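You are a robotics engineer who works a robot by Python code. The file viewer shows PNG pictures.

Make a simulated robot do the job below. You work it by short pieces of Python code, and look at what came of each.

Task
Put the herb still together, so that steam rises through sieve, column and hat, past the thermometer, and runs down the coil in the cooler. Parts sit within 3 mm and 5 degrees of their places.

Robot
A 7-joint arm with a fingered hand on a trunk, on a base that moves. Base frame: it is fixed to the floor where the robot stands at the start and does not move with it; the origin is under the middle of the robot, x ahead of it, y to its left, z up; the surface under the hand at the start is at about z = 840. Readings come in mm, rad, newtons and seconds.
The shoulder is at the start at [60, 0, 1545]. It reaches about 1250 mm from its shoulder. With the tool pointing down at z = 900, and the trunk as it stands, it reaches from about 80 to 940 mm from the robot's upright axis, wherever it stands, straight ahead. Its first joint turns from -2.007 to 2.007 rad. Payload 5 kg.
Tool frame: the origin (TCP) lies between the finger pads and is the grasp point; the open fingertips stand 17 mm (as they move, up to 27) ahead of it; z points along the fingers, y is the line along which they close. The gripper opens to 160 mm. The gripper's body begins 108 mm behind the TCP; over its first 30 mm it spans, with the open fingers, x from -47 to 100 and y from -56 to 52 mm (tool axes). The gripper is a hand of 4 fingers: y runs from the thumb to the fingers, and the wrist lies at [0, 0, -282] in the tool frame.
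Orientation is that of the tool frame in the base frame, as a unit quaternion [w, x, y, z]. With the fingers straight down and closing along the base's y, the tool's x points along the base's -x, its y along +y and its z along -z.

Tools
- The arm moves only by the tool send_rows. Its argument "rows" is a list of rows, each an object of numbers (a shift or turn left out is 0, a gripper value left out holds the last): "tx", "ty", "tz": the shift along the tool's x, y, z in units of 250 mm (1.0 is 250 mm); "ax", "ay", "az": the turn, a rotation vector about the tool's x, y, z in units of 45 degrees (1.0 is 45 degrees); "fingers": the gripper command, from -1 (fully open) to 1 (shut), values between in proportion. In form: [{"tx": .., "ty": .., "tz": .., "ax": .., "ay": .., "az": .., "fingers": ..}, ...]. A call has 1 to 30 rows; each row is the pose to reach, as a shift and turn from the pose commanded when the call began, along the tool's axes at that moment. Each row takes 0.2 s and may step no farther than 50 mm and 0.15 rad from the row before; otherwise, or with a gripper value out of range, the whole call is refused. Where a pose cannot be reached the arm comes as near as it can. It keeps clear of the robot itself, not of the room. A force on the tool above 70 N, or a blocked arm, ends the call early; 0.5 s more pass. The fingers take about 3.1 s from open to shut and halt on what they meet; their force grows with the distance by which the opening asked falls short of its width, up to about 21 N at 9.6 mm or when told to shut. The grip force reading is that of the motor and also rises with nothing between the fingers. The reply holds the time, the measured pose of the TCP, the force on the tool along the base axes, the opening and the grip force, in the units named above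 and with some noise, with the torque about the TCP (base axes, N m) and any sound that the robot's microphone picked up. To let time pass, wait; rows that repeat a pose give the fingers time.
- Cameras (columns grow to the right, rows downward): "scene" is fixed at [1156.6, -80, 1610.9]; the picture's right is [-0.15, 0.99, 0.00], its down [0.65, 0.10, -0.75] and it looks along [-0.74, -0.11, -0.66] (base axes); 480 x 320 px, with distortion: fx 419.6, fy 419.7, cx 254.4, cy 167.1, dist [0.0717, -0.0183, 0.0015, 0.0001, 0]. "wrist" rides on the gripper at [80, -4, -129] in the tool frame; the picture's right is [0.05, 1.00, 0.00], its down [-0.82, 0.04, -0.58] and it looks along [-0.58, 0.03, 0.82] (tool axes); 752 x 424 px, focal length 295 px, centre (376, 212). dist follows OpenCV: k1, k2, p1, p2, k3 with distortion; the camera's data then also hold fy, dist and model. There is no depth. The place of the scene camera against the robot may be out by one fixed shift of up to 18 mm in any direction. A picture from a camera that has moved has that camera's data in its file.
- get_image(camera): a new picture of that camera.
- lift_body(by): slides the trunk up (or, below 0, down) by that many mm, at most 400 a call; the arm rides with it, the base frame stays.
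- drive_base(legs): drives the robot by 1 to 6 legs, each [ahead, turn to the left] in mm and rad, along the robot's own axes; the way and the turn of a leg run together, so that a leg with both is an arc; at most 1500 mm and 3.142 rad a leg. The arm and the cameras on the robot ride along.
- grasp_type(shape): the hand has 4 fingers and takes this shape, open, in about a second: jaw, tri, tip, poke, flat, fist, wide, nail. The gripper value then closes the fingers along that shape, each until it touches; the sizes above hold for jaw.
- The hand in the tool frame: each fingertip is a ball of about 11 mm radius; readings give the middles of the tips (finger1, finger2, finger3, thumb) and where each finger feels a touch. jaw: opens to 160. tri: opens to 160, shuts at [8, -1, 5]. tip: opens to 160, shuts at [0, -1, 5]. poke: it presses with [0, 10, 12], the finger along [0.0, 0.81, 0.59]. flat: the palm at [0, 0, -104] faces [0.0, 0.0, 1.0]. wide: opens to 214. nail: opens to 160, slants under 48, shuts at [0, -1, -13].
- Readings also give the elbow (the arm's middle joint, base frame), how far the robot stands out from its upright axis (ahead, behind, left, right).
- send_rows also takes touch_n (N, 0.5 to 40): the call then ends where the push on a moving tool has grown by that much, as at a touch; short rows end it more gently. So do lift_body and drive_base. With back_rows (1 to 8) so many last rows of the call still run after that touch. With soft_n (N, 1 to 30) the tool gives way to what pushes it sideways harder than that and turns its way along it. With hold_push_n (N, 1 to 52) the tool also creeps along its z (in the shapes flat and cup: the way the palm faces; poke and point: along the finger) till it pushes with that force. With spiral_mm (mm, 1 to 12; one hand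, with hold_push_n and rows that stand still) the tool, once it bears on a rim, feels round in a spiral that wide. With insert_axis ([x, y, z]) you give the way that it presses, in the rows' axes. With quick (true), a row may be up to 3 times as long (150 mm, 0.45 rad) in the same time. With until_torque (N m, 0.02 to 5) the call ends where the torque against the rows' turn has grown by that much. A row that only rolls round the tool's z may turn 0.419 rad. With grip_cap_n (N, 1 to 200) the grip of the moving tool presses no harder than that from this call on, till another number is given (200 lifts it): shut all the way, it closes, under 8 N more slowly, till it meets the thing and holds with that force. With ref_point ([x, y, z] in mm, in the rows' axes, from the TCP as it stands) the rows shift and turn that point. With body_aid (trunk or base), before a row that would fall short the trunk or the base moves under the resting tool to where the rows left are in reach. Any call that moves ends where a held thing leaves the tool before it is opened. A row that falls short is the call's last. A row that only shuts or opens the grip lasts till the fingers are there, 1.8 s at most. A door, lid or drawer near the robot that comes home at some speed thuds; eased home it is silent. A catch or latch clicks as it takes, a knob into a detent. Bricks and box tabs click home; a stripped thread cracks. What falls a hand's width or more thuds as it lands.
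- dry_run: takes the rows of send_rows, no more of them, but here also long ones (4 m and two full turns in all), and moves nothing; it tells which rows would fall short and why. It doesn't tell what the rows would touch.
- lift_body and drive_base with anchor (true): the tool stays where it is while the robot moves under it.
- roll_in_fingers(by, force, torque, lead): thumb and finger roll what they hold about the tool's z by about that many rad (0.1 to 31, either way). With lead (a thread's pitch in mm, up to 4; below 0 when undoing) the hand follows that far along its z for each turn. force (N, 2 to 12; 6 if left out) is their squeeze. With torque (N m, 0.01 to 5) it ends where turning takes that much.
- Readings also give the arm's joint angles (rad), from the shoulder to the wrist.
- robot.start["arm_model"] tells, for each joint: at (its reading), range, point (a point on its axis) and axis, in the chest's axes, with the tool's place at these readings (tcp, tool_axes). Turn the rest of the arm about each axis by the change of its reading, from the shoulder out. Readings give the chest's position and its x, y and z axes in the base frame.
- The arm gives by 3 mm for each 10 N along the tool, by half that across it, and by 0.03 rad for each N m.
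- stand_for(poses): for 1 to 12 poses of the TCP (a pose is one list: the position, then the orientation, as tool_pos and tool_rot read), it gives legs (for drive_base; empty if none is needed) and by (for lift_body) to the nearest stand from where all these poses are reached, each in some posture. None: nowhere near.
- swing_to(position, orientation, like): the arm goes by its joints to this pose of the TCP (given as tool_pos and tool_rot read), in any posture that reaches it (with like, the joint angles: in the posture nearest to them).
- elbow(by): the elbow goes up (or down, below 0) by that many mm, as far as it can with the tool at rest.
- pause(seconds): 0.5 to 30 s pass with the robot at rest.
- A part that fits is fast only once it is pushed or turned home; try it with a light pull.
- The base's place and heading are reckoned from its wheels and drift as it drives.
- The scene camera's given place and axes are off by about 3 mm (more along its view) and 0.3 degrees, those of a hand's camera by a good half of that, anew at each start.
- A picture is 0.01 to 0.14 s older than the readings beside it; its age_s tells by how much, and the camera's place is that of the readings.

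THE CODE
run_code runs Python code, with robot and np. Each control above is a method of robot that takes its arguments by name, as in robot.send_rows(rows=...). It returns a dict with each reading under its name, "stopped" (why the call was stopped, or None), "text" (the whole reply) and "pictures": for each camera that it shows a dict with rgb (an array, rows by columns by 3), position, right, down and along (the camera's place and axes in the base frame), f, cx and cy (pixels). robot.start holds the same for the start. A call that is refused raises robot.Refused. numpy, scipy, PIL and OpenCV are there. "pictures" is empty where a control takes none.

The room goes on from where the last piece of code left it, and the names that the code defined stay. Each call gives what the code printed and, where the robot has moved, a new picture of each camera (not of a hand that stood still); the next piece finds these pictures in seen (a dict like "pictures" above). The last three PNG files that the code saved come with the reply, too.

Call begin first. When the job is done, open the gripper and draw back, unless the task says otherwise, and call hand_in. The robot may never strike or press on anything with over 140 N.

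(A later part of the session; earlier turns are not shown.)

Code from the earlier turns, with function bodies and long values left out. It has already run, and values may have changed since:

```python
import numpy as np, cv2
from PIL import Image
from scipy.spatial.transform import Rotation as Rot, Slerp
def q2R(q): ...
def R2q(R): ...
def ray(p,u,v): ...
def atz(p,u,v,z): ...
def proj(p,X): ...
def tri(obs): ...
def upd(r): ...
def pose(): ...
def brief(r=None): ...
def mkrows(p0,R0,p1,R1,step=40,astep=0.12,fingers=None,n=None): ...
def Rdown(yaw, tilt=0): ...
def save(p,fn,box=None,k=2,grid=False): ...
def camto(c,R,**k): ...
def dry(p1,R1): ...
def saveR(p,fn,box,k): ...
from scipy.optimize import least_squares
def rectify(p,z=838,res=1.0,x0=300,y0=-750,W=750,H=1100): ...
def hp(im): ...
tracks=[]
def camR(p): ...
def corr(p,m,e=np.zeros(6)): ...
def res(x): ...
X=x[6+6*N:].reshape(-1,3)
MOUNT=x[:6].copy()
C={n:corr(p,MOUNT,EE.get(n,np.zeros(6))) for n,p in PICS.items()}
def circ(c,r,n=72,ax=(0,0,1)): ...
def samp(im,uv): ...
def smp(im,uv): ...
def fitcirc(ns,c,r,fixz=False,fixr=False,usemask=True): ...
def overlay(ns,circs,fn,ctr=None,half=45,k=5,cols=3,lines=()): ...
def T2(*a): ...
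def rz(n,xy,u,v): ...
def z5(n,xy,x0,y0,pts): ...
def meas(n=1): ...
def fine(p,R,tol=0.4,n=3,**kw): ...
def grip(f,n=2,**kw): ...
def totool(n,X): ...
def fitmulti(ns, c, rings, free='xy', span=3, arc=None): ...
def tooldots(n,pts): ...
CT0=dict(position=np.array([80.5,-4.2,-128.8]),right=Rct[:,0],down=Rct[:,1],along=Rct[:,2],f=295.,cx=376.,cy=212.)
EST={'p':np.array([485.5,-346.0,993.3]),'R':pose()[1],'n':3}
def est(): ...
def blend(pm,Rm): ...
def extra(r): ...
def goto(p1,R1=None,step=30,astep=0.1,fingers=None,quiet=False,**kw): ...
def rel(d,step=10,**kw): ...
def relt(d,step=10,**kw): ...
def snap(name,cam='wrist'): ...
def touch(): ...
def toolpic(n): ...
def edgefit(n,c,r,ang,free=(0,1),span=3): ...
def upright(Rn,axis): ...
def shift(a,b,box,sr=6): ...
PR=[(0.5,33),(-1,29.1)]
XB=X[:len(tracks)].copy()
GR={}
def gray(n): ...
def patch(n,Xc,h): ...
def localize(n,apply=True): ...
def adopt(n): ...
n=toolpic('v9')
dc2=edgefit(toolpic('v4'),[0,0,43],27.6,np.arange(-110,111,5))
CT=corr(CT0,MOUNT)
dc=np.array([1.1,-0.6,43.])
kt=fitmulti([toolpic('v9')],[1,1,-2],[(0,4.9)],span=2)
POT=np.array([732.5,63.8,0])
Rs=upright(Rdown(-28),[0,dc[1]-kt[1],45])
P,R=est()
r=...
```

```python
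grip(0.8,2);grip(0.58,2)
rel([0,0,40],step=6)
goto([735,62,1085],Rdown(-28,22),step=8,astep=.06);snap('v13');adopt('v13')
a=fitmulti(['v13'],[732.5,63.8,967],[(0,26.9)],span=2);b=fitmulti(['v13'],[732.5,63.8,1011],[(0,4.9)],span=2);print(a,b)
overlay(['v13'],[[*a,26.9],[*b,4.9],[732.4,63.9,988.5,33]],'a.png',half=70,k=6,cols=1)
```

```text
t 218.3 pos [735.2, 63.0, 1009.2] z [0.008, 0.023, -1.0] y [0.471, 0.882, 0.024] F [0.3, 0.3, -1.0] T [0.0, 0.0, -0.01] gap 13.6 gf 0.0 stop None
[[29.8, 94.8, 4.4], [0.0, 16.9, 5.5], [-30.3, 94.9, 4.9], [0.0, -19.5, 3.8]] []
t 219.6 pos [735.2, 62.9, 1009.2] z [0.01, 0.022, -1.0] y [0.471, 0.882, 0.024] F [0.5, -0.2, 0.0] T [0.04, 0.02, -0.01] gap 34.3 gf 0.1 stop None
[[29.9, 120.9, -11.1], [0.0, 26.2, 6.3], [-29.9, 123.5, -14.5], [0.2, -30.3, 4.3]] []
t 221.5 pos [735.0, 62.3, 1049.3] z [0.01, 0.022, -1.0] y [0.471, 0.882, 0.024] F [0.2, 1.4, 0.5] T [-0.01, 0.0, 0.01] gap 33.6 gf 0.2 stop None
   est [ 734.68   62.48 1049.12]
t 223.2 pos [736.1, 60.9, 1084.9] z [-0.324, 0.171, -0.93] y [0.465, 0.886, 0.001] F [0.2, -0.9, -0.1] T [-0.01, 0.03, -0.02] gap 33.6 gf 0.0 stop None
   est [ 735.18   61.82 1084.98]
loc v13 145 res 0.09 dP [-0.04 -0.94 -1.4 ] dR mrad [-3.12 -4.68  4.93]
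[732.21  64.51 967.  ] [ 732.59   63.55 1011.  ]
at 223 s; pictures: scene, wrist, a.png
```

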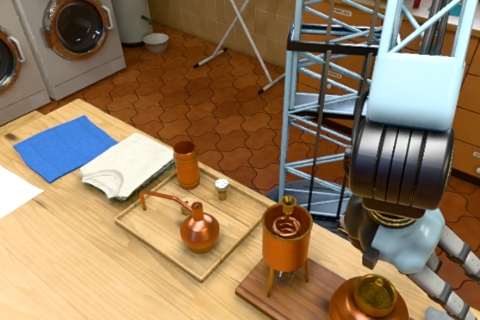

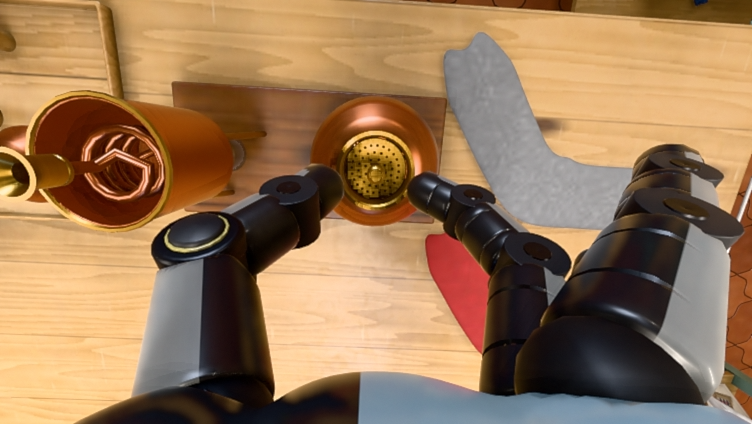

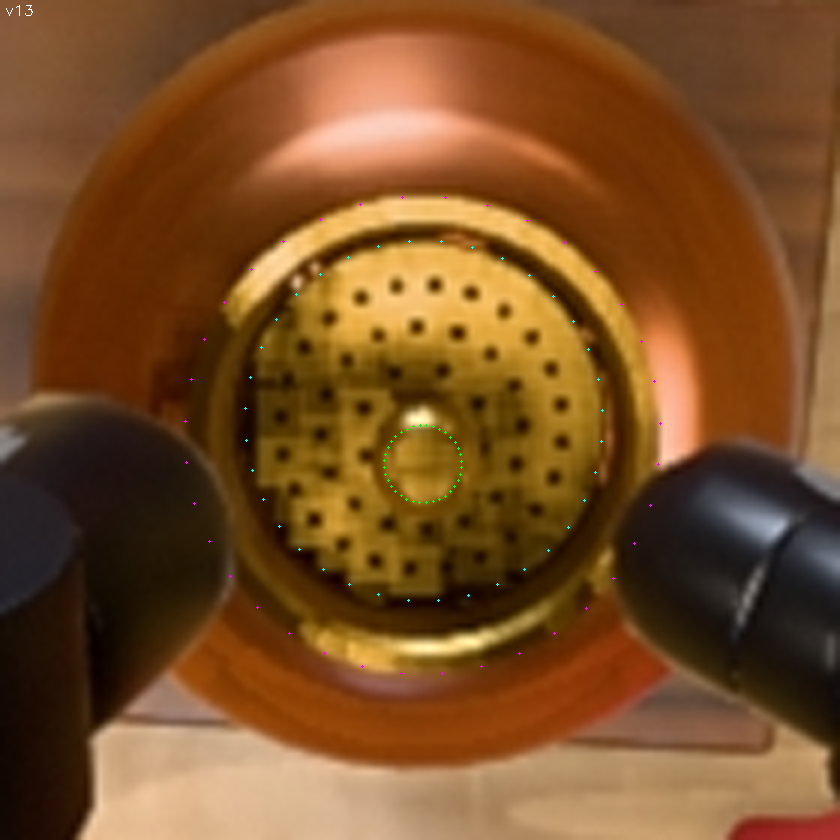

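```python
goto([735,62,1180],Rdown(-28,0),step=20,astep=.08)
goto([420,-340,1180],Rdown(-28,0),step=35)
goto([386.5,-369,1060],Rdown(-28,0),step=25)
upd(robot.grasp_type(shape='jaw'));grip(-0.15,2);snap('m1');adopt('m1')
CR=[(0,24.8),(-1,27.3)]
a=fitmulti(['m1'],[386.3,-369,963.6],CR);print(a)
goto([a[0],a[1],995],Rdown(-28,0),step=10);snap('m2');adopt('m2')
a=fitmulti(['m2'],a,CR);print(a,totool('m2',a))
overlay(['m1','m2'],[[*a,24.8],[a[0],a[1],962.6,27.3],[a[0],a[1],843.5,27.5]],'a.png',half=110,k=3.5,cols=2)
```

```text
t 224.9 pos [733.1, 63.1, 1181.5] z [-0.006, -0.0, -1.0] y [0.475, 0.88, -0.003] F [0.5, 0.2, -0.7] T [0.02, -0.02, -0.03] gap 33.6 gf 0.0 stop None
   est [ 734.68   62.18 1180.25]
t 228.4 pos [420.9, -338.3, 1181.7] z [-0.003, 0.003, -1.0] y [0.473, 0.881, 0.001] F [0.2, 0.5, 0.0] T [-0.04, 0.02, 0.0] gap 33.6 gf 0.0 stop None
   est [ 420.3  -339.43 1180.57]
t 230.3 pos [384.5, -367.0, 1061.6] z [-0.003, 0.003, -1.0] y [0.473, 0.881, 0.001] F [-0.7, -0.8, -0.2] T [0.0, -0.01, 0.01] gap 33.6 gf 0.0 stop None
   est [ 385.83 -368.33 1060.53]
t 233.4 pos [384.7, -367.3, 1062.1] z [-0.004, 0.001, -1.0] y [0.473, 0.881, -0.001] F [0.5, 0.1, -0.8] T [-0.04, -0.01, -0.01] gap 92.9 gf 0.2 stop None
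[[29.3, 56.2, 5.5], [0.0, 55.5, 6.1], [-30.3, 55.4, 5.6], [0.2, -60.5, 4.8]] []
loc m1 63 res 0.11 dP [-0.97  0.05  0.55] dR mrad [ 1.06  2.03 -3.53]
[ 386.33 -369.1   963.6 ]
t 235.4 pos [388.0, -367.6, 995.9] z [0.004, -0.001, -1.0] y [0.47, 0.883, 0.001] F [0.1, 0.0, -1.0] T [-0.01, 0.0, -0.02] gap 93.4 gf 0.0 stop None
   est [ 386.61 -368.85  995.15]
loc m2 37 res 0.13 dP [0.59 0.12 0.36] dR mrad [-1.38 -2.98  1.8 ]
[ 386.41 -369.49  963.6 ] [ 0.5  -1.28 31.91]
at 235 s; pictures: scene, wrist, a.png
```

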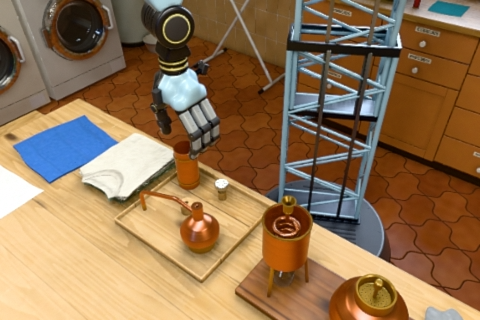

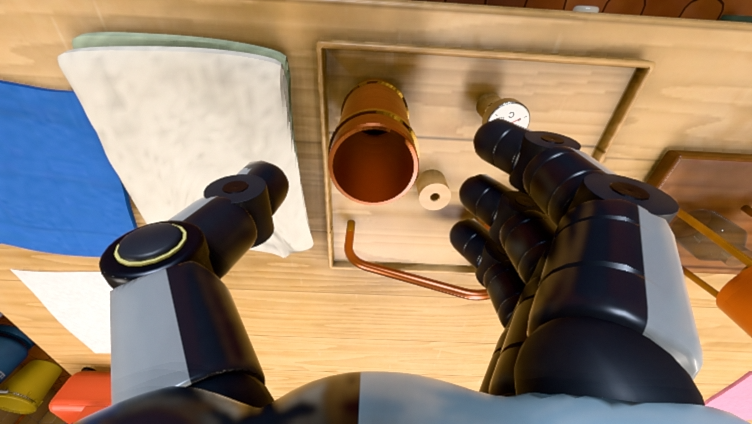

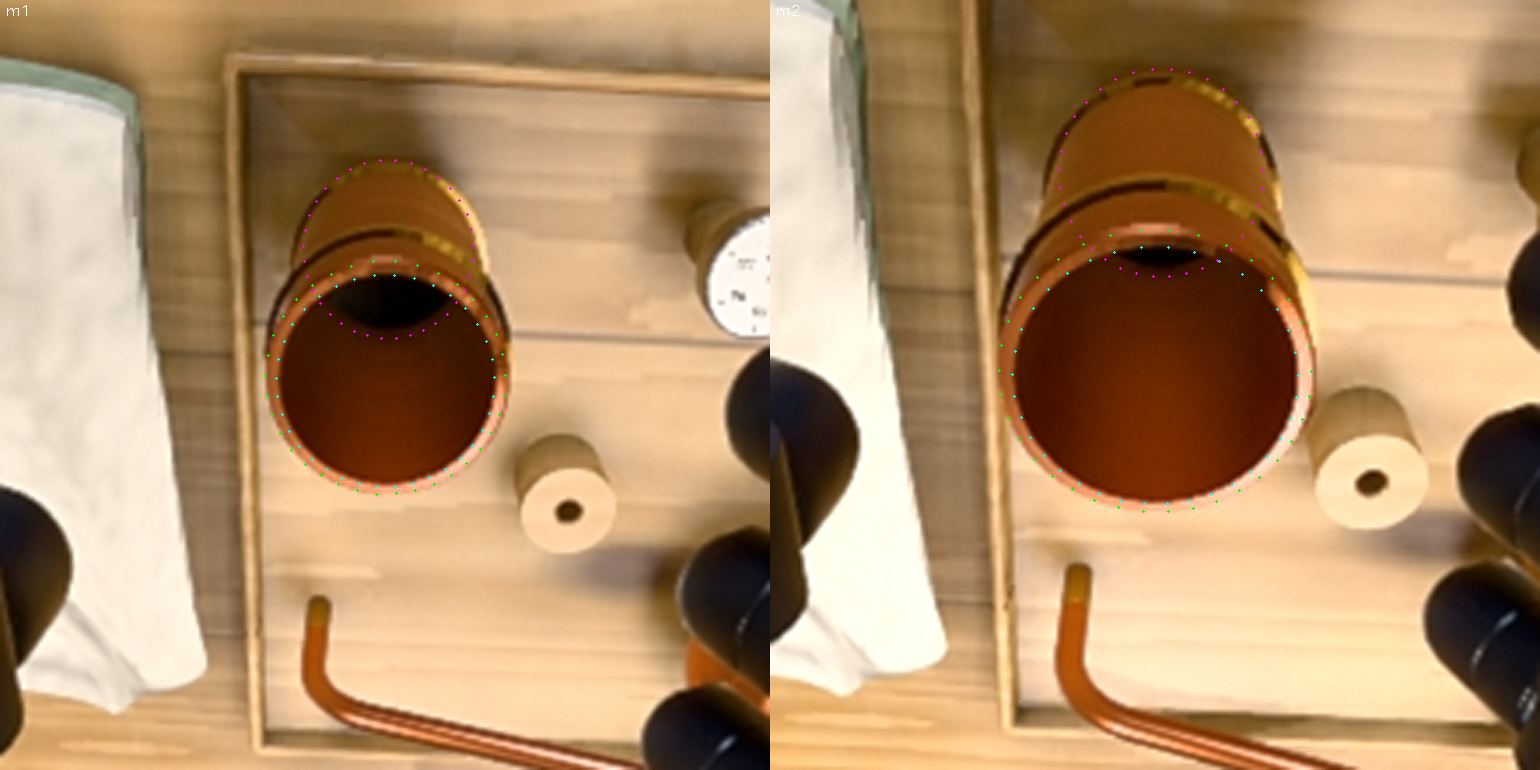

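```python
R=Rdown(-28)
goto(np.array([386.4,-369.3,935])+R[:,1]*0.8,R,step=6,touch_n=3);meas();snap('m3');adopt('m3')
a=fitmulti(['m3'],[386.4,-369.3,963.6],CR);print(a,totool('m3',a))
grip(0.2,1,grip_cap_n=4);grip(1,3,grip_cap_n=4);snap('m4');b=fitmulti(['m4'],a,CR,span=4);print(b,totool('m4',b))
overlay(['m3','m4'],[[*a,24.8],[a[0],a[1],962.6,27.3],[a[0],a[1],843.5,27.5]],'a.png',half=120,k=3.2,cols=2,ctr=a-[0,0,30])
```

```text
t 238.2 pos [387.7, -368.4, 932.6] z [-0.003, 0.003, -1.0] y [0.468, 0.884, 0.001] F [0.2, 0.2, 0.0] T [0.01, -0.02, -0.01] gap 93.4 gf 0.1 stop None
   est [ 386.93 -368.56  934.6 ]
loc m3 15 res 0.05 dP [-2.07  0.63  0.57] dR mrad [ 5.05  1.66 -3.24]
[ 387.45 -368.22  963.6 ] [ -2.12   1.12 -28.51]
t 240.3 pos [387.4, -368.4, 932.9] z [-0.003, 0.003, -1.0] y [0.468, 0.884, 0.001] F [-0.1, -0.4, -0.5] T [0.02, -0.01, 0.0] gap 62.8 gf 0.0 stop None
[[29.9, 41.8, 5.9], [0.2, 42.1, 6.6], [-30.3, 42.4, 5.9], [0.3, -45.4, 4.3]] []
t 241.8 pos [387.4, -368.3, 932.9] z [-0.003, 0.003, -1.0] y [0.468, 0.884, 0.001] F [0.7, 0.4, 0.2] T [-0.02, -0.03, 0.03] gap 42.9 gf 0.1 stop None
[[29.7, 23.0, 5.7], [0.6, 38.1, 6.9], [-30.5, 24.1, 7.3], [0.2, -38.4, 5.1]] []
[ 387.23 -368.5   963.6 ] [ -2.05   0.76 -28.51]
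at 242 s; pictures: scene, wrist, a.png
```

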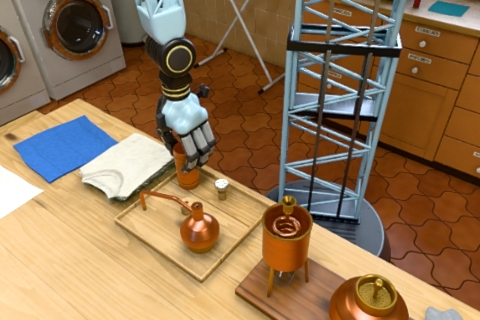

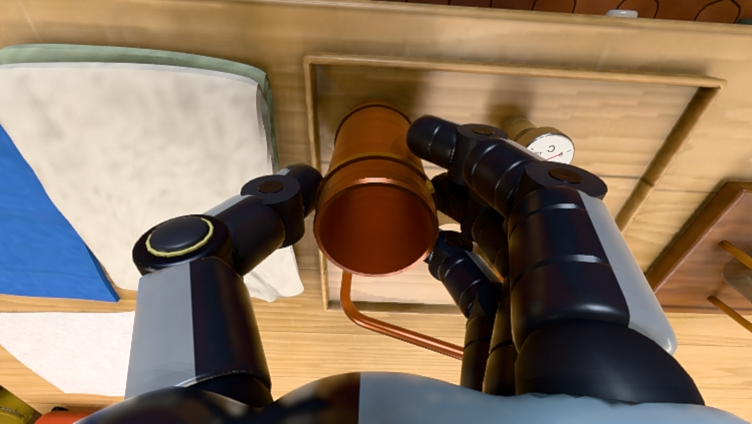

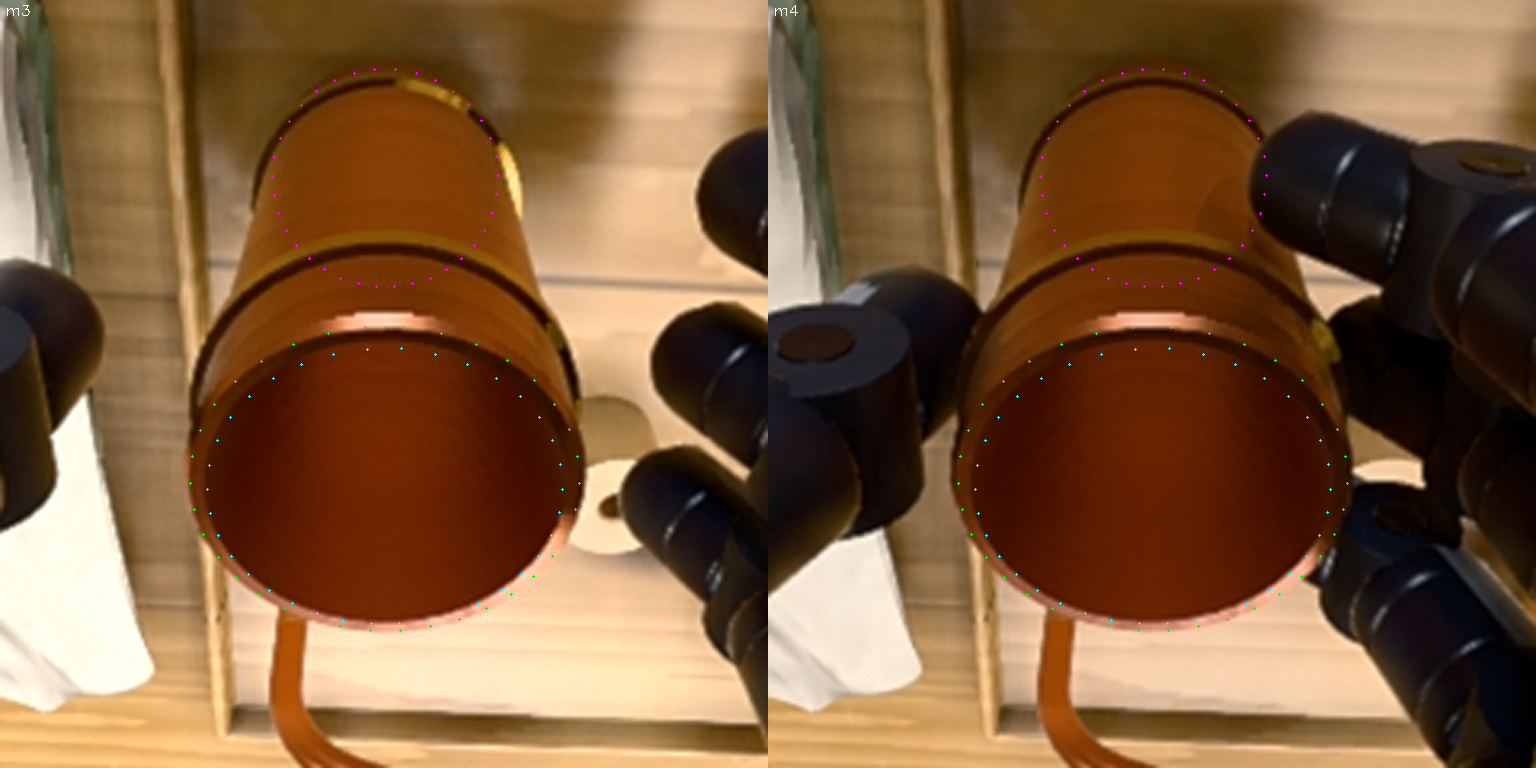

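```python
grip(1,3,grip_cap_n=5);grip(1,3,grip_cap_n=14);meas(2);print(touch());snap('m5')
rel([0,0,15],step=3);meas(3);print(touch());snap('m6')
for n in ('m5','m6'): print(shift('m3',n,(350,100,400,112)),shift('m3',n,(330,152,400,195)),shift('m3',n,(340,255,415,280)))
Image.fromarray(np.hstack([cv2.resize(C[n]['rgb'][80:300,295:455],None,fx=3.3,fy=3.3,interpolation=cv2.INTER_CUBIC) for n in ('m3','m5','m6')])).save('a.png')
```

```text
t 242.8 pos [387.4, -368.5, 932.7] z [-0.001, 0.002, -1.0] y [0.468, 0.884, 0.001] F [0.2, 0.1, -0.5] T [-0.01, -0.06, 0.02] gap 40.1 gf 4.7 stop None
[[30.1, 18.7, 5.5], [0.2, 37.2, 6.9], [-30.4, 22.2, 7.2], [0.1, -38.1, 3.8]] []
t 243.7 pos [387.5, -368.4, 932.6] z [-0.001, 0.004, -1.0] y [0.468, 0.884, 0.003] F [0.2, -0.6, -1.0] T [0.03, -0.01, 0.0] gap 39.8 gf 13.6 stop None
[[30.4, 18.2, 6.0], [0.2, 37.2, 6.9], [-30.3, 21.2, 6.1], [-0.1, -37.2, 3.7]] []
['mean force: [-0.1, 0.13, -0.18]', 'touch: [[22.8, 13.4, 6.8], [-1.4, 28.4, 6.0], [-23.7, 16.8, 5.7], [-1.6, -27.5, 3.8]]']
t 246.2 pos [386.4, -368.5, 949.1] z [-0.003, 0.003, -1.0] y [0.468, 0.884, 0.001] F [0.3, 0.3, -1.5] T [-0.02, 0.01, 0.03] gap 40.0 gf 13.9 stop None
   est [ 385.55 -368.24  949.7 ]
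['mean force: [-0.06, 0.05, -2.06]', 'touch: [[22.7, 13.1, 5.6], [-0.8, 28.1, 5.9], [-23.9, 17.2, 6.3], [-1.9, -27.9, 4.0]]']
[ 2.21 -1.    0.5 ] [-0.85  0.8   0.91] [-0.18  0.78  0.93]
[ 1.7  -1.09  0.44] [-0.59  0.89  0.92] [-0.6   0.82  0.87]
at 248 s; pictures: scene, wrist, a.png
```

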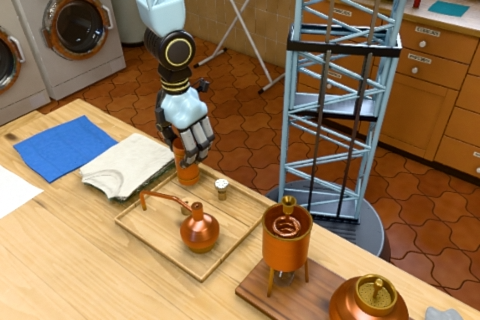

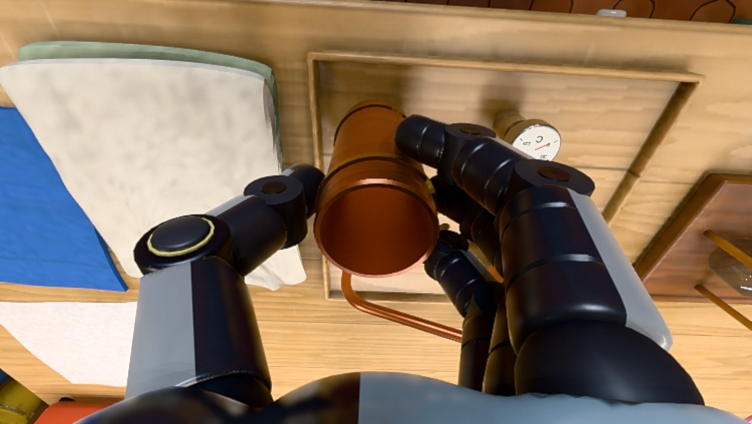

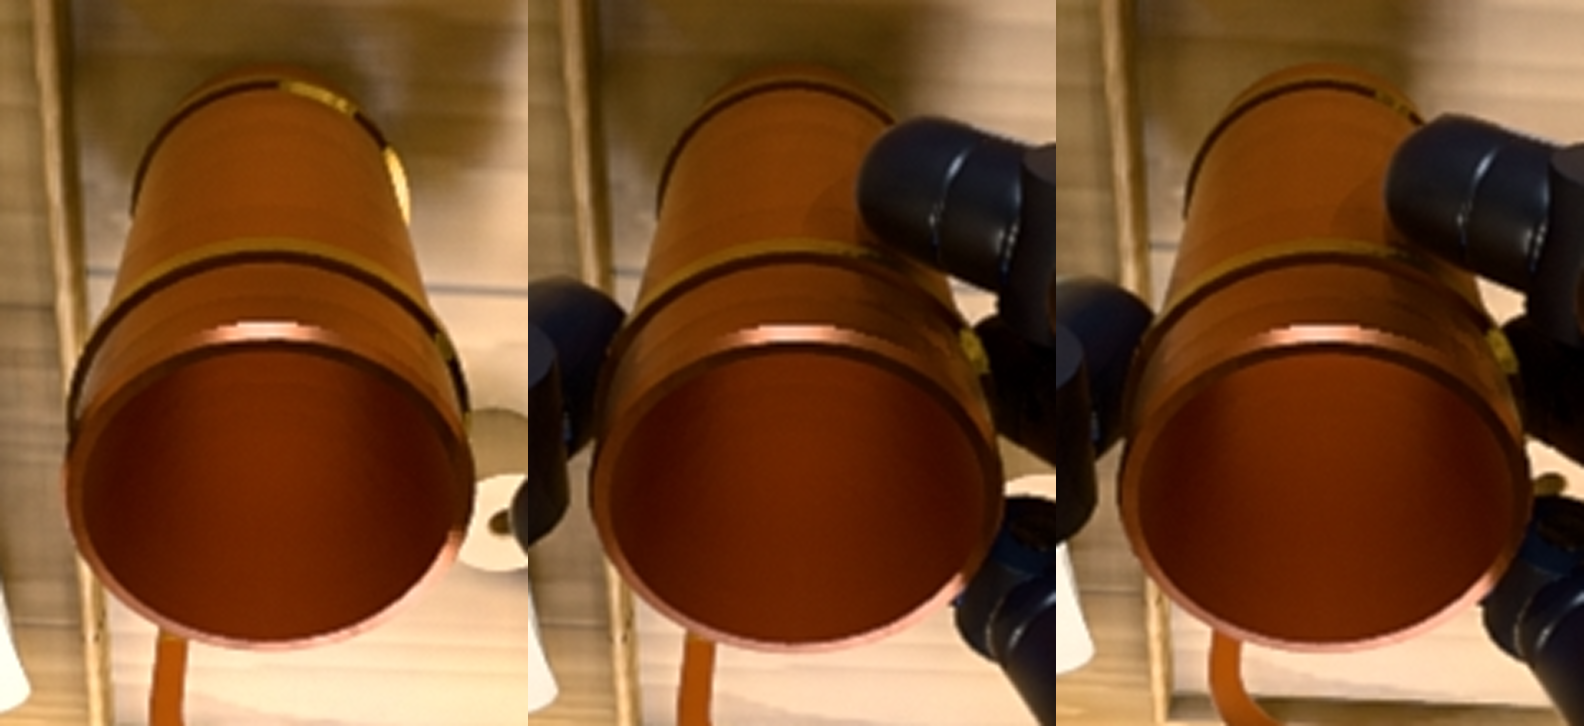

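```python
rel([0,0,100],step=12);snap('m7')
n=toolpic('m7')
cb=edgefit(n,[-1.7,0.2,89.5],27.3,np.arange(-50,51,4));print('bottom',cb)
cb0=edgefit(toolpic('m3'),[-1.7,0.2,90.5],27.3,np.arange(-45,46,4));print('bottom m3',cb0)
ctp=edgefit(n,[-1.7,0.2,-30],27.0,np.arange(95,266,4),free=(0,1,2),span=2);print('top',ctp)
overlay([n],[[*cb,27.3],[*ctp,27.0]],'a.png',half=110,k=4,cols=1,ctr=[0,0,0])
goto([430,-330,1230],Rdown(-28),step=15)
goto([POT[0],POT[1],1230],Rdown(-28),step=20)
goto([POT[0]-1.5,POT[1]+0.5,1130],Rdown(-28),step=12);meas(2);print(touch());snap('m8');adopt('m8')
print(shift('m7','m8',(350,100,400,112)),shift('m7','m8',(330,152,400,195)),shift('m7','m8',(340,255,415,280)))
P,R=est()
overlay(['m8'],[[732.4,63.9,988.5,33],[732.4,63.9,987,29.1],[*(P+R@cb),27.3]],'b.png',half=80,k=5,cols=1)
```

```text
t 250.1 pos [385.5, -367.5, 1049.7] z [-0.003, 0.003, -1.0] y [0.468, 0.884, 0.001] F [0.4, -0.7, -1.3] T [-0.01, 0.02, -0.02] gap 40.0 gf 14.5 stop None
   est [ 385.62 -368.27 1049.62]
bottom [-0.18 -0.14 89.5 ]
bottom m3 [-3.84  2.79 90.5 ]
top [ -1.3   -0.2  -27.75]
t 253.6 pos [430.2, -328.3, 1229.4] z [-0.001, -0.004, -1.0] y [0.47, 0.883, -0.004] F [-0.8, 0.1, -1.6] T [-0.02, -0.04, 0.0] gap 39.9 gf 13.5 stop None
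   est [ 430.07 -329.43 1229.8 ]
t 259.3 pos [732.4, 66.4, 1230.8] z [0.003, 0.003, -1.0] y [0.468, 0.884, 0.004] F [0.0, 0.0, -1.1] T [-0.01, 0.03, 0.0] gap 39.9 gf 13.7 stop None
   est [ 732.47   64.67 1230.27]
t 261.5 pos [729.7, 66.4, 1127.9] z [0.003, 0.003, -1.0] y [0.468, 0.884, 0.004] F [-0.6, -0.7, -1.5] T [-0.04, -0.01, -0.03] gap 39.8 gf 13.8 stop None
   est [ 730.57   65.   1129.3 ]
['mean force: [-0.09, 0.3, -1.9]', 'touch: [[23.0, 12.6, 5.5], [-1.1, 28.7, 6.0], [-23.9, 16.8, 5.1], [-2.0, -27.8, 3.5]]']
loc m8 55 res 0.15 dP [-1.07 -0.08 -0.45] dR mrad [2.51 0.31 1.01]
[-0.76  0.71  0.44] [-0.06 -0.07  0.79] [ 0.51 -0.15  0.8 ]
at 263 s; pictures: scene, wrist, a.png, b.png
```

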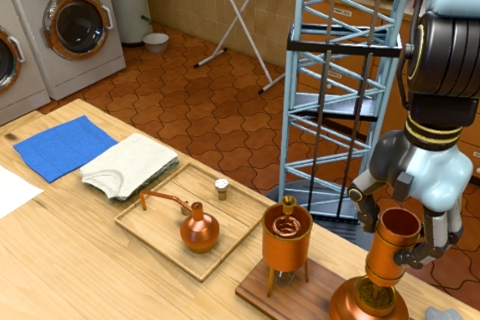

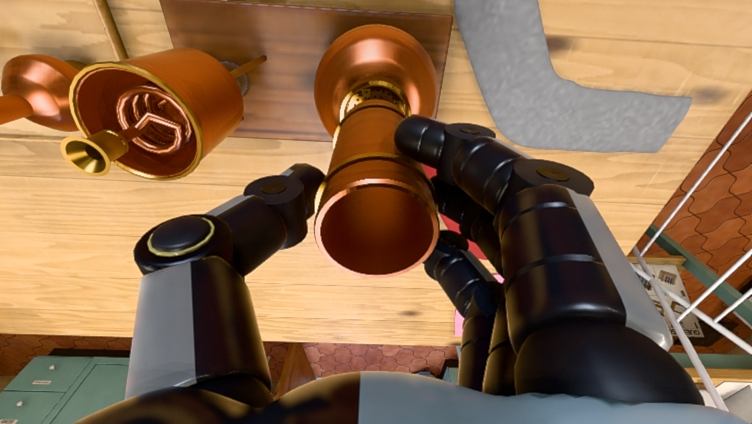

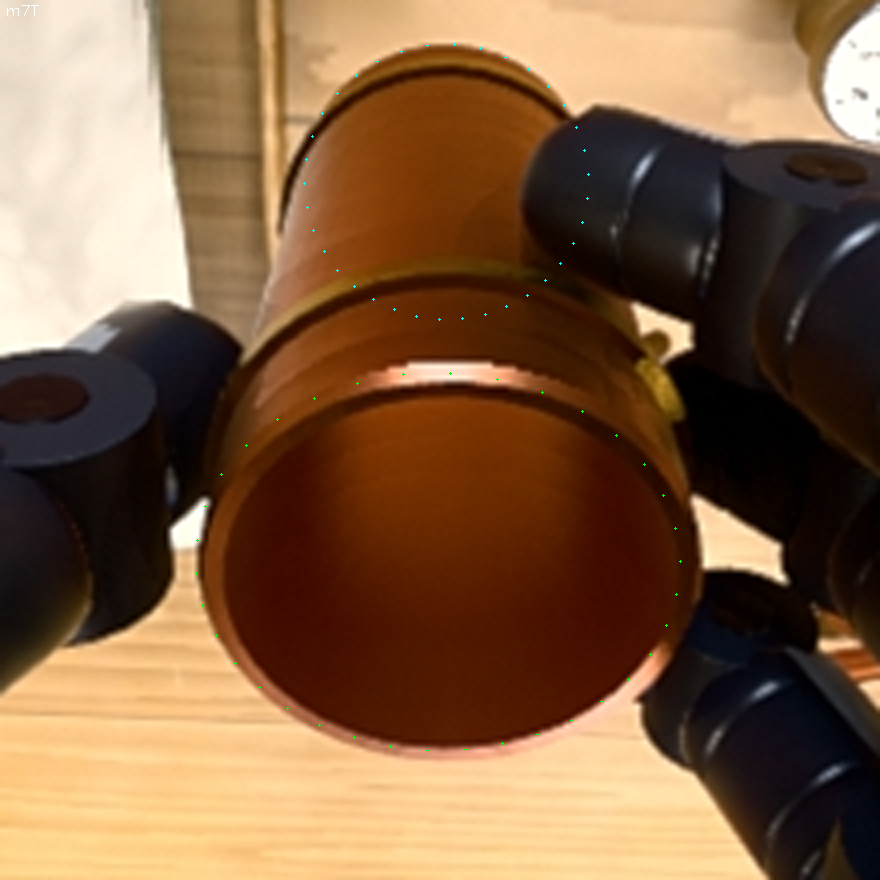

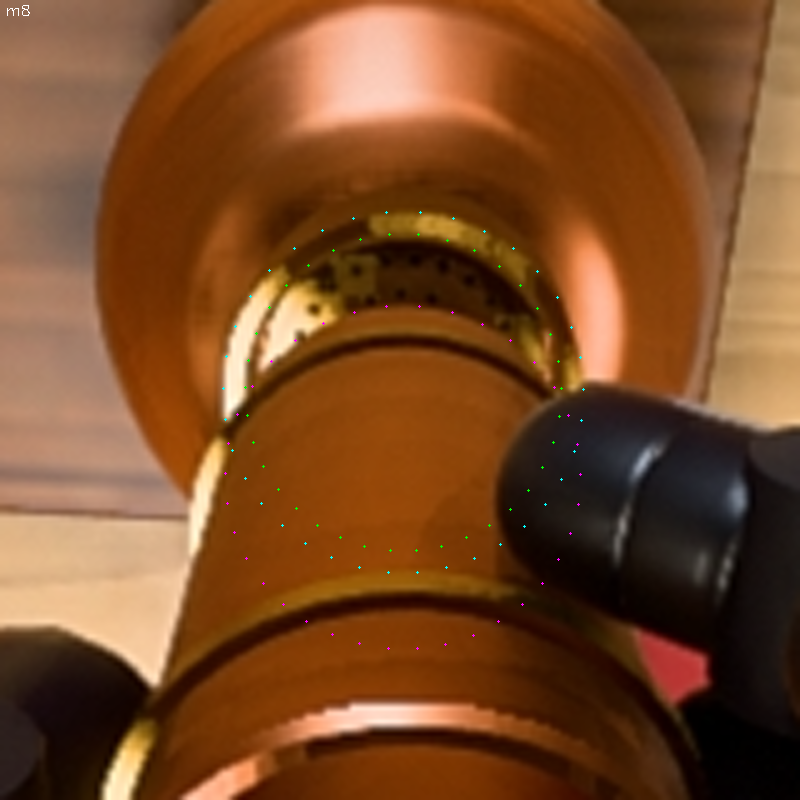

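```python
cb=np.array([-0.6,-0.1,89.5]);Rm=upright(Rdown(-28),[0.9,-0.6,119])
goto(POT+[0,0,1020]-Rm@cb,Rm,step=5,astep=0.005)
goto(POT+[0,0,997]-Rm@cb,Rm,step=4,touch_n=3);meas(2);print(touch());snap('m9');adopt('m9')
P,R=est();print('bottom',P+R@cb)
overlay(['m9'],[[732.4,63.9,988.5,33],[732.4,63.9,987,29.1],[*(P+R@cb),27.7]],'b.png',half=60,k=7,cols=1)
```

```text
t 263.7 pos [733.1, 61.4, 1109.7] z [0.005, -0.005, -1.0] y [0.466, 0.885, -0.002] F [-1.0, -0.5, -1.5] T [-0.01, -0.01, -0.04] gap 39.8 gf 13.8 stop None
   est [ 731.52   63.64 1109.53]
t 265.3 pos [731.9, 64.8, 1087.6] z [0.005, -0.005, -1.0] y [0.466, 0.885, -0.002] F [-0.6, 0.2, -2.6] T [0.01, 0.0, 0.0] gap 39.8 gf 13.7 stop None
   est [ 731.32   64.21 1086.68]
['mean force: [0.14, -0.31, -1.9]', 'touch: [[22.7, 13.4, 6.0], [-0.4, 28.6, 6.3], [-24.1, 16.8, 6.4], [-2.6, -27.3, 4.3]]']
loc m9 38 res 0.09 dP [-0.78 -1.21  0.54] dR mrad [-2.72  1.45  0.48]
bottom [731.93  62.34 997.88]
at 266 s; pictures: scene, wrist, b.png
```

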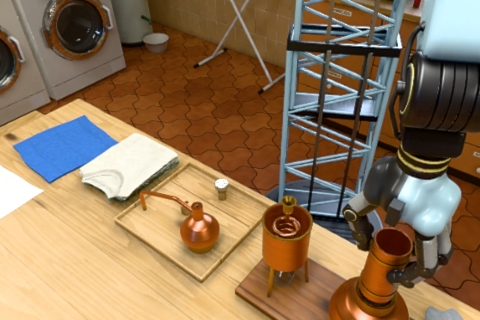

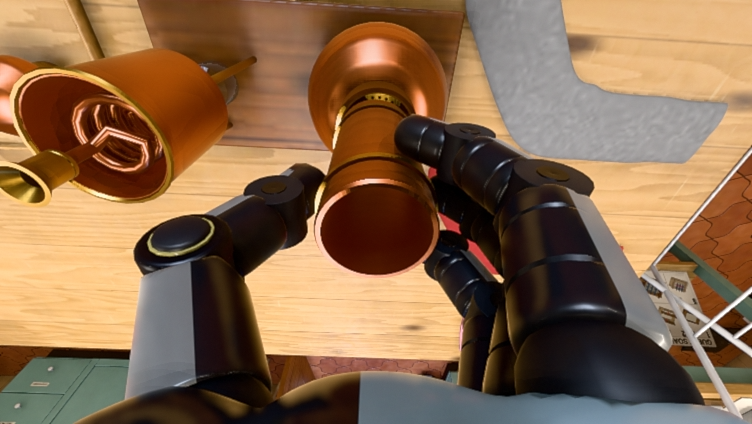

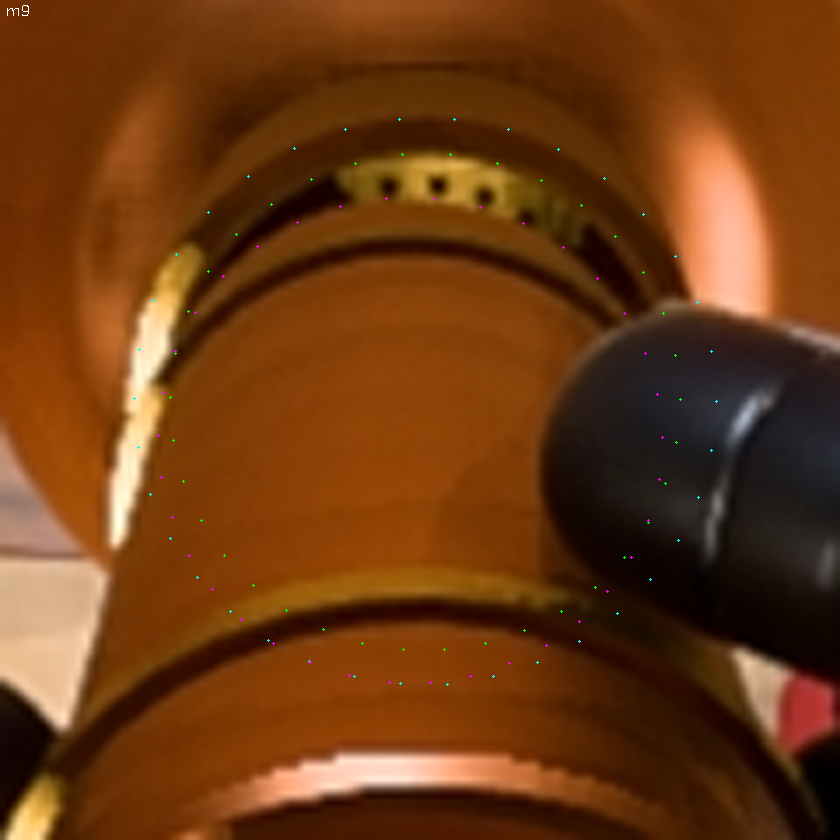

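```python
P,R=est();d=POT-(P+R@cb)
rel([d[0],d[1],-4],step=2);snap('m10');adopt('m10');P,R=est();print('bottom',P+R@cb)
r=rel([0,0,-20],step=1.0,touch_n=3.0);meas(2);print(touch());snap('m11');adopt('m11');P,R=est();print('bottom',P+R@cb)
if not r['stopped']:
    r=rel([0,0,-12],step=0.8,touch_n=4.0);meas(2);print(touch());snap('m12');adopt('m12');P,R=est();print('bottom',P+R@cb)
save(snap('sc4','scene'),'a.png',(320,200,450,320),7)
```

```text
t 267.2 pos [731.1, 65.4, 1082.4] z [0.005, -0.005, -1.0] y [0.466, 0.885, -0.002] F [0.2, 1.4, -1.6] T [0.0, 0.0, 0.02] gap 39.8 gf 13.7 stop None
   est [ 731.41   64.65 1083.21]
loc m10 41 res 0.13 dP [-0.7  -0.41 -0.45] dR mrad [ 0.32  0.93 -0.24]
bottom [731.73  63.85 993.13]
t 271.5 pos [731.5, 63.9, 1063.0] z [0.005, -0.005, -1.0] y [0.466, 0.885, -0.002] F [0.2, 0.6, -1.7] T [0.0, 0.02, 0.0] gap 39.8 gf 14.2 stop None
   est [ 730.93   64.48 1062.68]
['mean force: [-0.11, -0.3, -2.04]', 'touch: [[23.0, 12.4, 6.5], [-1.0, 28.1, 5.8], [-23.9, 17.2, 6.3], [-2.0, -27.4, 3.9]]']
loc m11 39 res 0.09 dP [ 0.32 -0.23  0.93] dR mrad [ 0.21 -0.13 -0.25]
bottom [732.48  63.64 974.22]
!! ["stopped in row 7: the force on the tool changed by as much as was asked; the commanded pose now lies on the row's line, as far along as the tool got"]
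t 274.4 pos [732.2, 65.0, 1060.4] z [0.005, -0.005, -1.0] y [0.466, 0.885, -0.002] F [-0.2, -0.2, -0.7] T [-0.01, 0.04, 0.02] gap 39.6 gf 14.3 stop stopped in row 7: the force on the tool changed by as much as was asked; the commanded pose now lies on the row's line, as far along as the tool got
   est [ 732.2   65.  1060.4]
['mean force: [-0.48, -0.4, -1.35]', 'touch: [[22.3, 13.0, 6.1], [-1.0, 28.2, 6.3], [-23.9, 17.1, 6.9], [-2.1, -28.1, 4.5]]']
loc m12 32 res 0.07 dP [-0.84 -0.24  0.34] dR mrad [ 1.11  1.04 -1.65]
bottom [732.72  63.71 970.67]
at 275 s; pictures: scene, wrist, a.png
```

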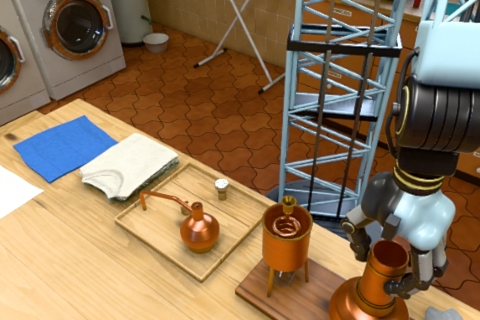

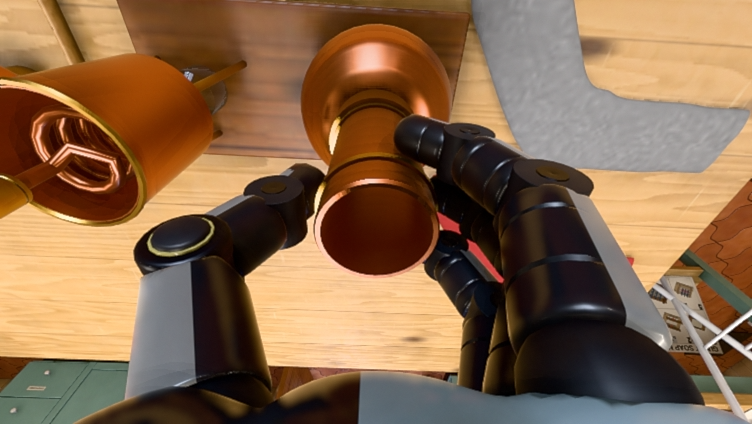

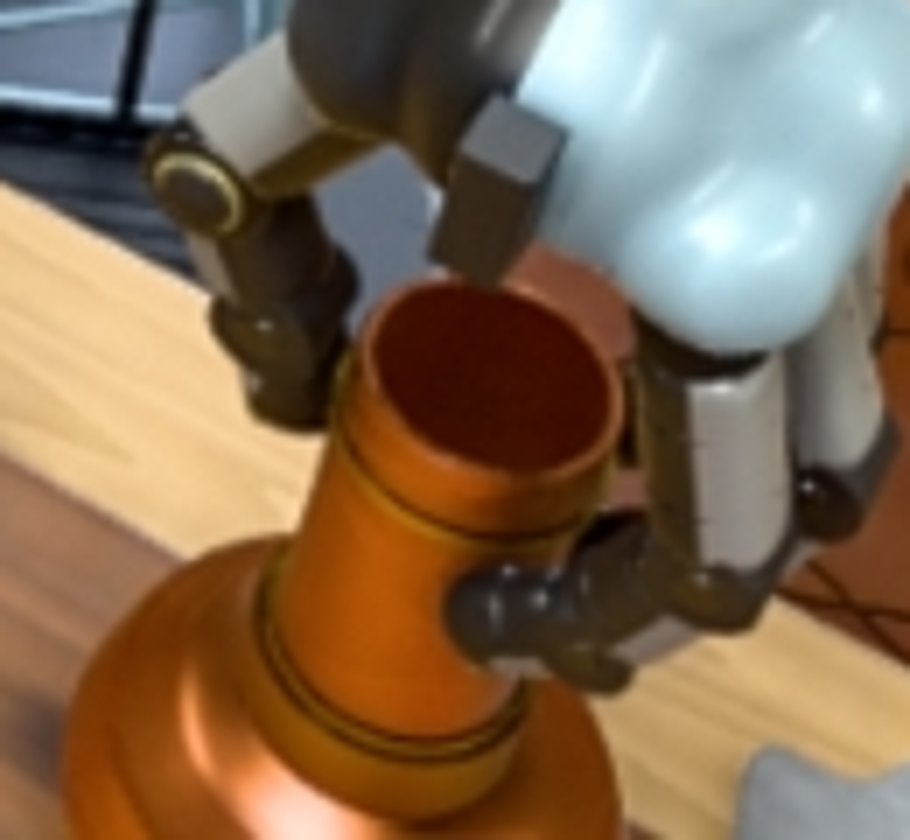

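```python
r=rel([0,0,-8],step=0.6,touch_n=7.0);meas(2);print(touch());snap('m13');adopt('m13');P,R=est();print('bottom',P+R@cb)
print(shift('m9','m13',(330,152,400,195)),shift('m9','m13',(340,255,415,280)))
```

```text
!! ["stopped in row 7: the force on the tool changed by as much as was asked; the commanded pose now lies on the row's line, as far along as the tool got"]
t 277.3 pos [732.0, 64.6, 1059.9] z [0.005, -0.005, -1.0] y [0.466, 0.885, -0.002] F [0.1, -1.1, 1.2] T [0.02, -0.01, -0.03] gap 40.0 gf 14.4 stop stopped in row 7: the force on the tool changed by as much as was asked; the commanded pose now lies on the row's line, as far along as the tool got
   est [ 732.    64.6 1059.9]
['mean force: [-0.29, -0.53, 0.41]', 'touch: [[23.8, 13.1, 6.2], [-0.5, 27.5, 5.5], [-23.7, 16.9, 6.1], [-2.1, -27.9, 3.8]]']
loc m13 32 res 0.08 dP [-0.72 -0.09 -0.15] dR mrad [ 1.23  1.08 -1.87]
bottom [732.4   63.38 970.18]
[0.1  0.09 0.93] [-0.57  0.33  0.87]
at 278 s; pictures: scene, wrist
```

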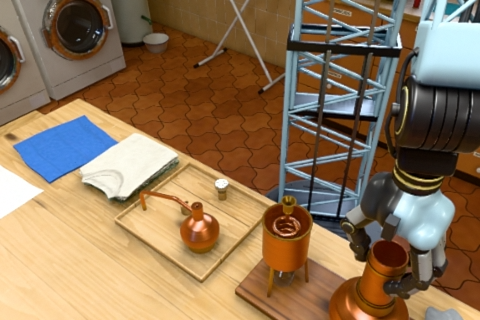

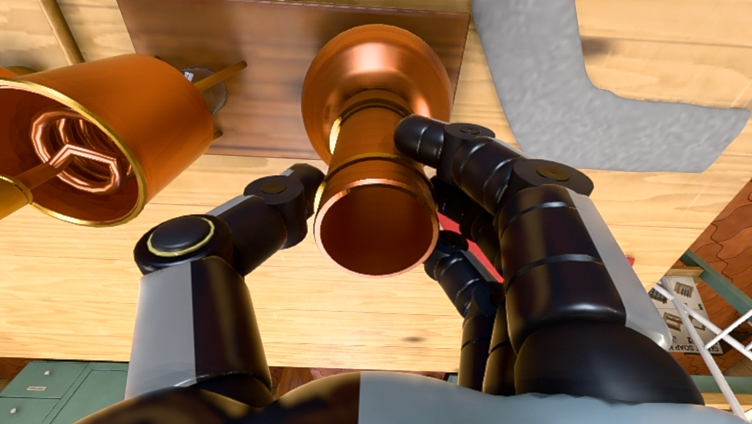

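```python
grip(0.2,2);grip(-0.15,2)
rel([0,0,80],step=8);snap('m14');adopt('m14')
goto([735,62,1170],Rdown(-28,22),step=8,astep=.06);snap('m15');adopt('m15')
a=fitmulti(['m14','m15'],[732.5,63.8,1089],CR,'xyz',2);print(a)
goto([660,100,1170],Rdown(-28,-10),step=15,astep=.08)
goto([625,118,1060],Rdown(-28,-45),step=15,astep=.08);snap('m16');adopt('m16')
overlay(['m14','m15'],[[*a,24.8],[a[0],a[1],a[2]-1,27.3]],'a.png',half=70,k=5,cols=2)
save(C['m16'],'b.png',(260,60,520,320),4,True)
```

```text
t 280.2 pos [731.3, 64.7, 1059.9] z [0.005, -0.005, -1.0] y [0.466, 0.885, -0.002] F [0.7, -0.1, 0.4] T [0.05, 0.01, 0.01] gap 64.5 gf 0.0 stop None
[[30.4, 42.0, 6.0], [0.2, 43.5, 5.4], [-29.7, 42.6, 6.9], [-0.1, -45.2, 4.2]] []
t 281.3 pos [731.3, 64.7, 1059.9] z [0.005, -0.005, -1.0] y [0.466, 0.885, -0.002] F [0.1, -1.1, 0.1] T [-0.04, -0.01, -0.02] gap 91.6 gf 0.1 stop None
[[30.5, 56.1, 5.8], [-0.1, 55.7, 6.9], [-30.5, 55.5, 6.9], [0.4, -58.1, 4.0]] []
t 283.9 pos [730.4, 65.6, 1138.3] z [0.005, -0.005, -1.0] y [0.466, 0.885, -0.002] F [-0.3, 0.6, -0.8] T [0.0, 0.0, 0.05] gap 91.7 gf 0.1 stop None
   est [ 731.35   64.44 1139.45]
loc m14 74 res 0.1 dP [-0.65  0.7  -0.93] dR mrad [ 0.53 -0.67  0.25]
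t 285.8 pos [737.6, 63.2, 1171.6] z [-0.328, 0.18, -0.927] y [0.466, 0.885, 0.007] F [-0.1, 0.5, -0.5] T [0.02, -0.01, 0.0] gap 91.7 gf 0.0 stop None
   est [ 735.43   62.2  1170.27]
loc m15 170 res 0.07 dP [ 1.24  0.43 -0.01] dR mrad [ 1.37 -1.67  1.86]
[ 732.99   65.08 1087.92]
t 287.7 pos [658.3, 99.8, 1169.8] z [0.154, -0.084, -0.985] y [0.473, 0.881, -0.001] F [0.0, -0.5, 0.1] T [0.03, 0.01, 0.0] gap 91.7 gf 0.1 stop None
   est [ 659.72   99.97 1169.97]
t 289.8 pos [628.0, 117.9, 1060.8] z [0.622, -0.337, -0.707] y [0.476, 0.879, -0.0] F [0.0, -0.4, -0.1] T [-0.01, 0.05, -0.01] gap 91.7 gf 0.1 stop None
   est [ 626.    117.97 1060.27]
loc m16 8 res 2.12 dP [ 1.16 -0.6   0.74] dR mrad [-1.72 -1.95  1.38]
at 290 s; pictures: scene, wrist, a.png, b.png
```

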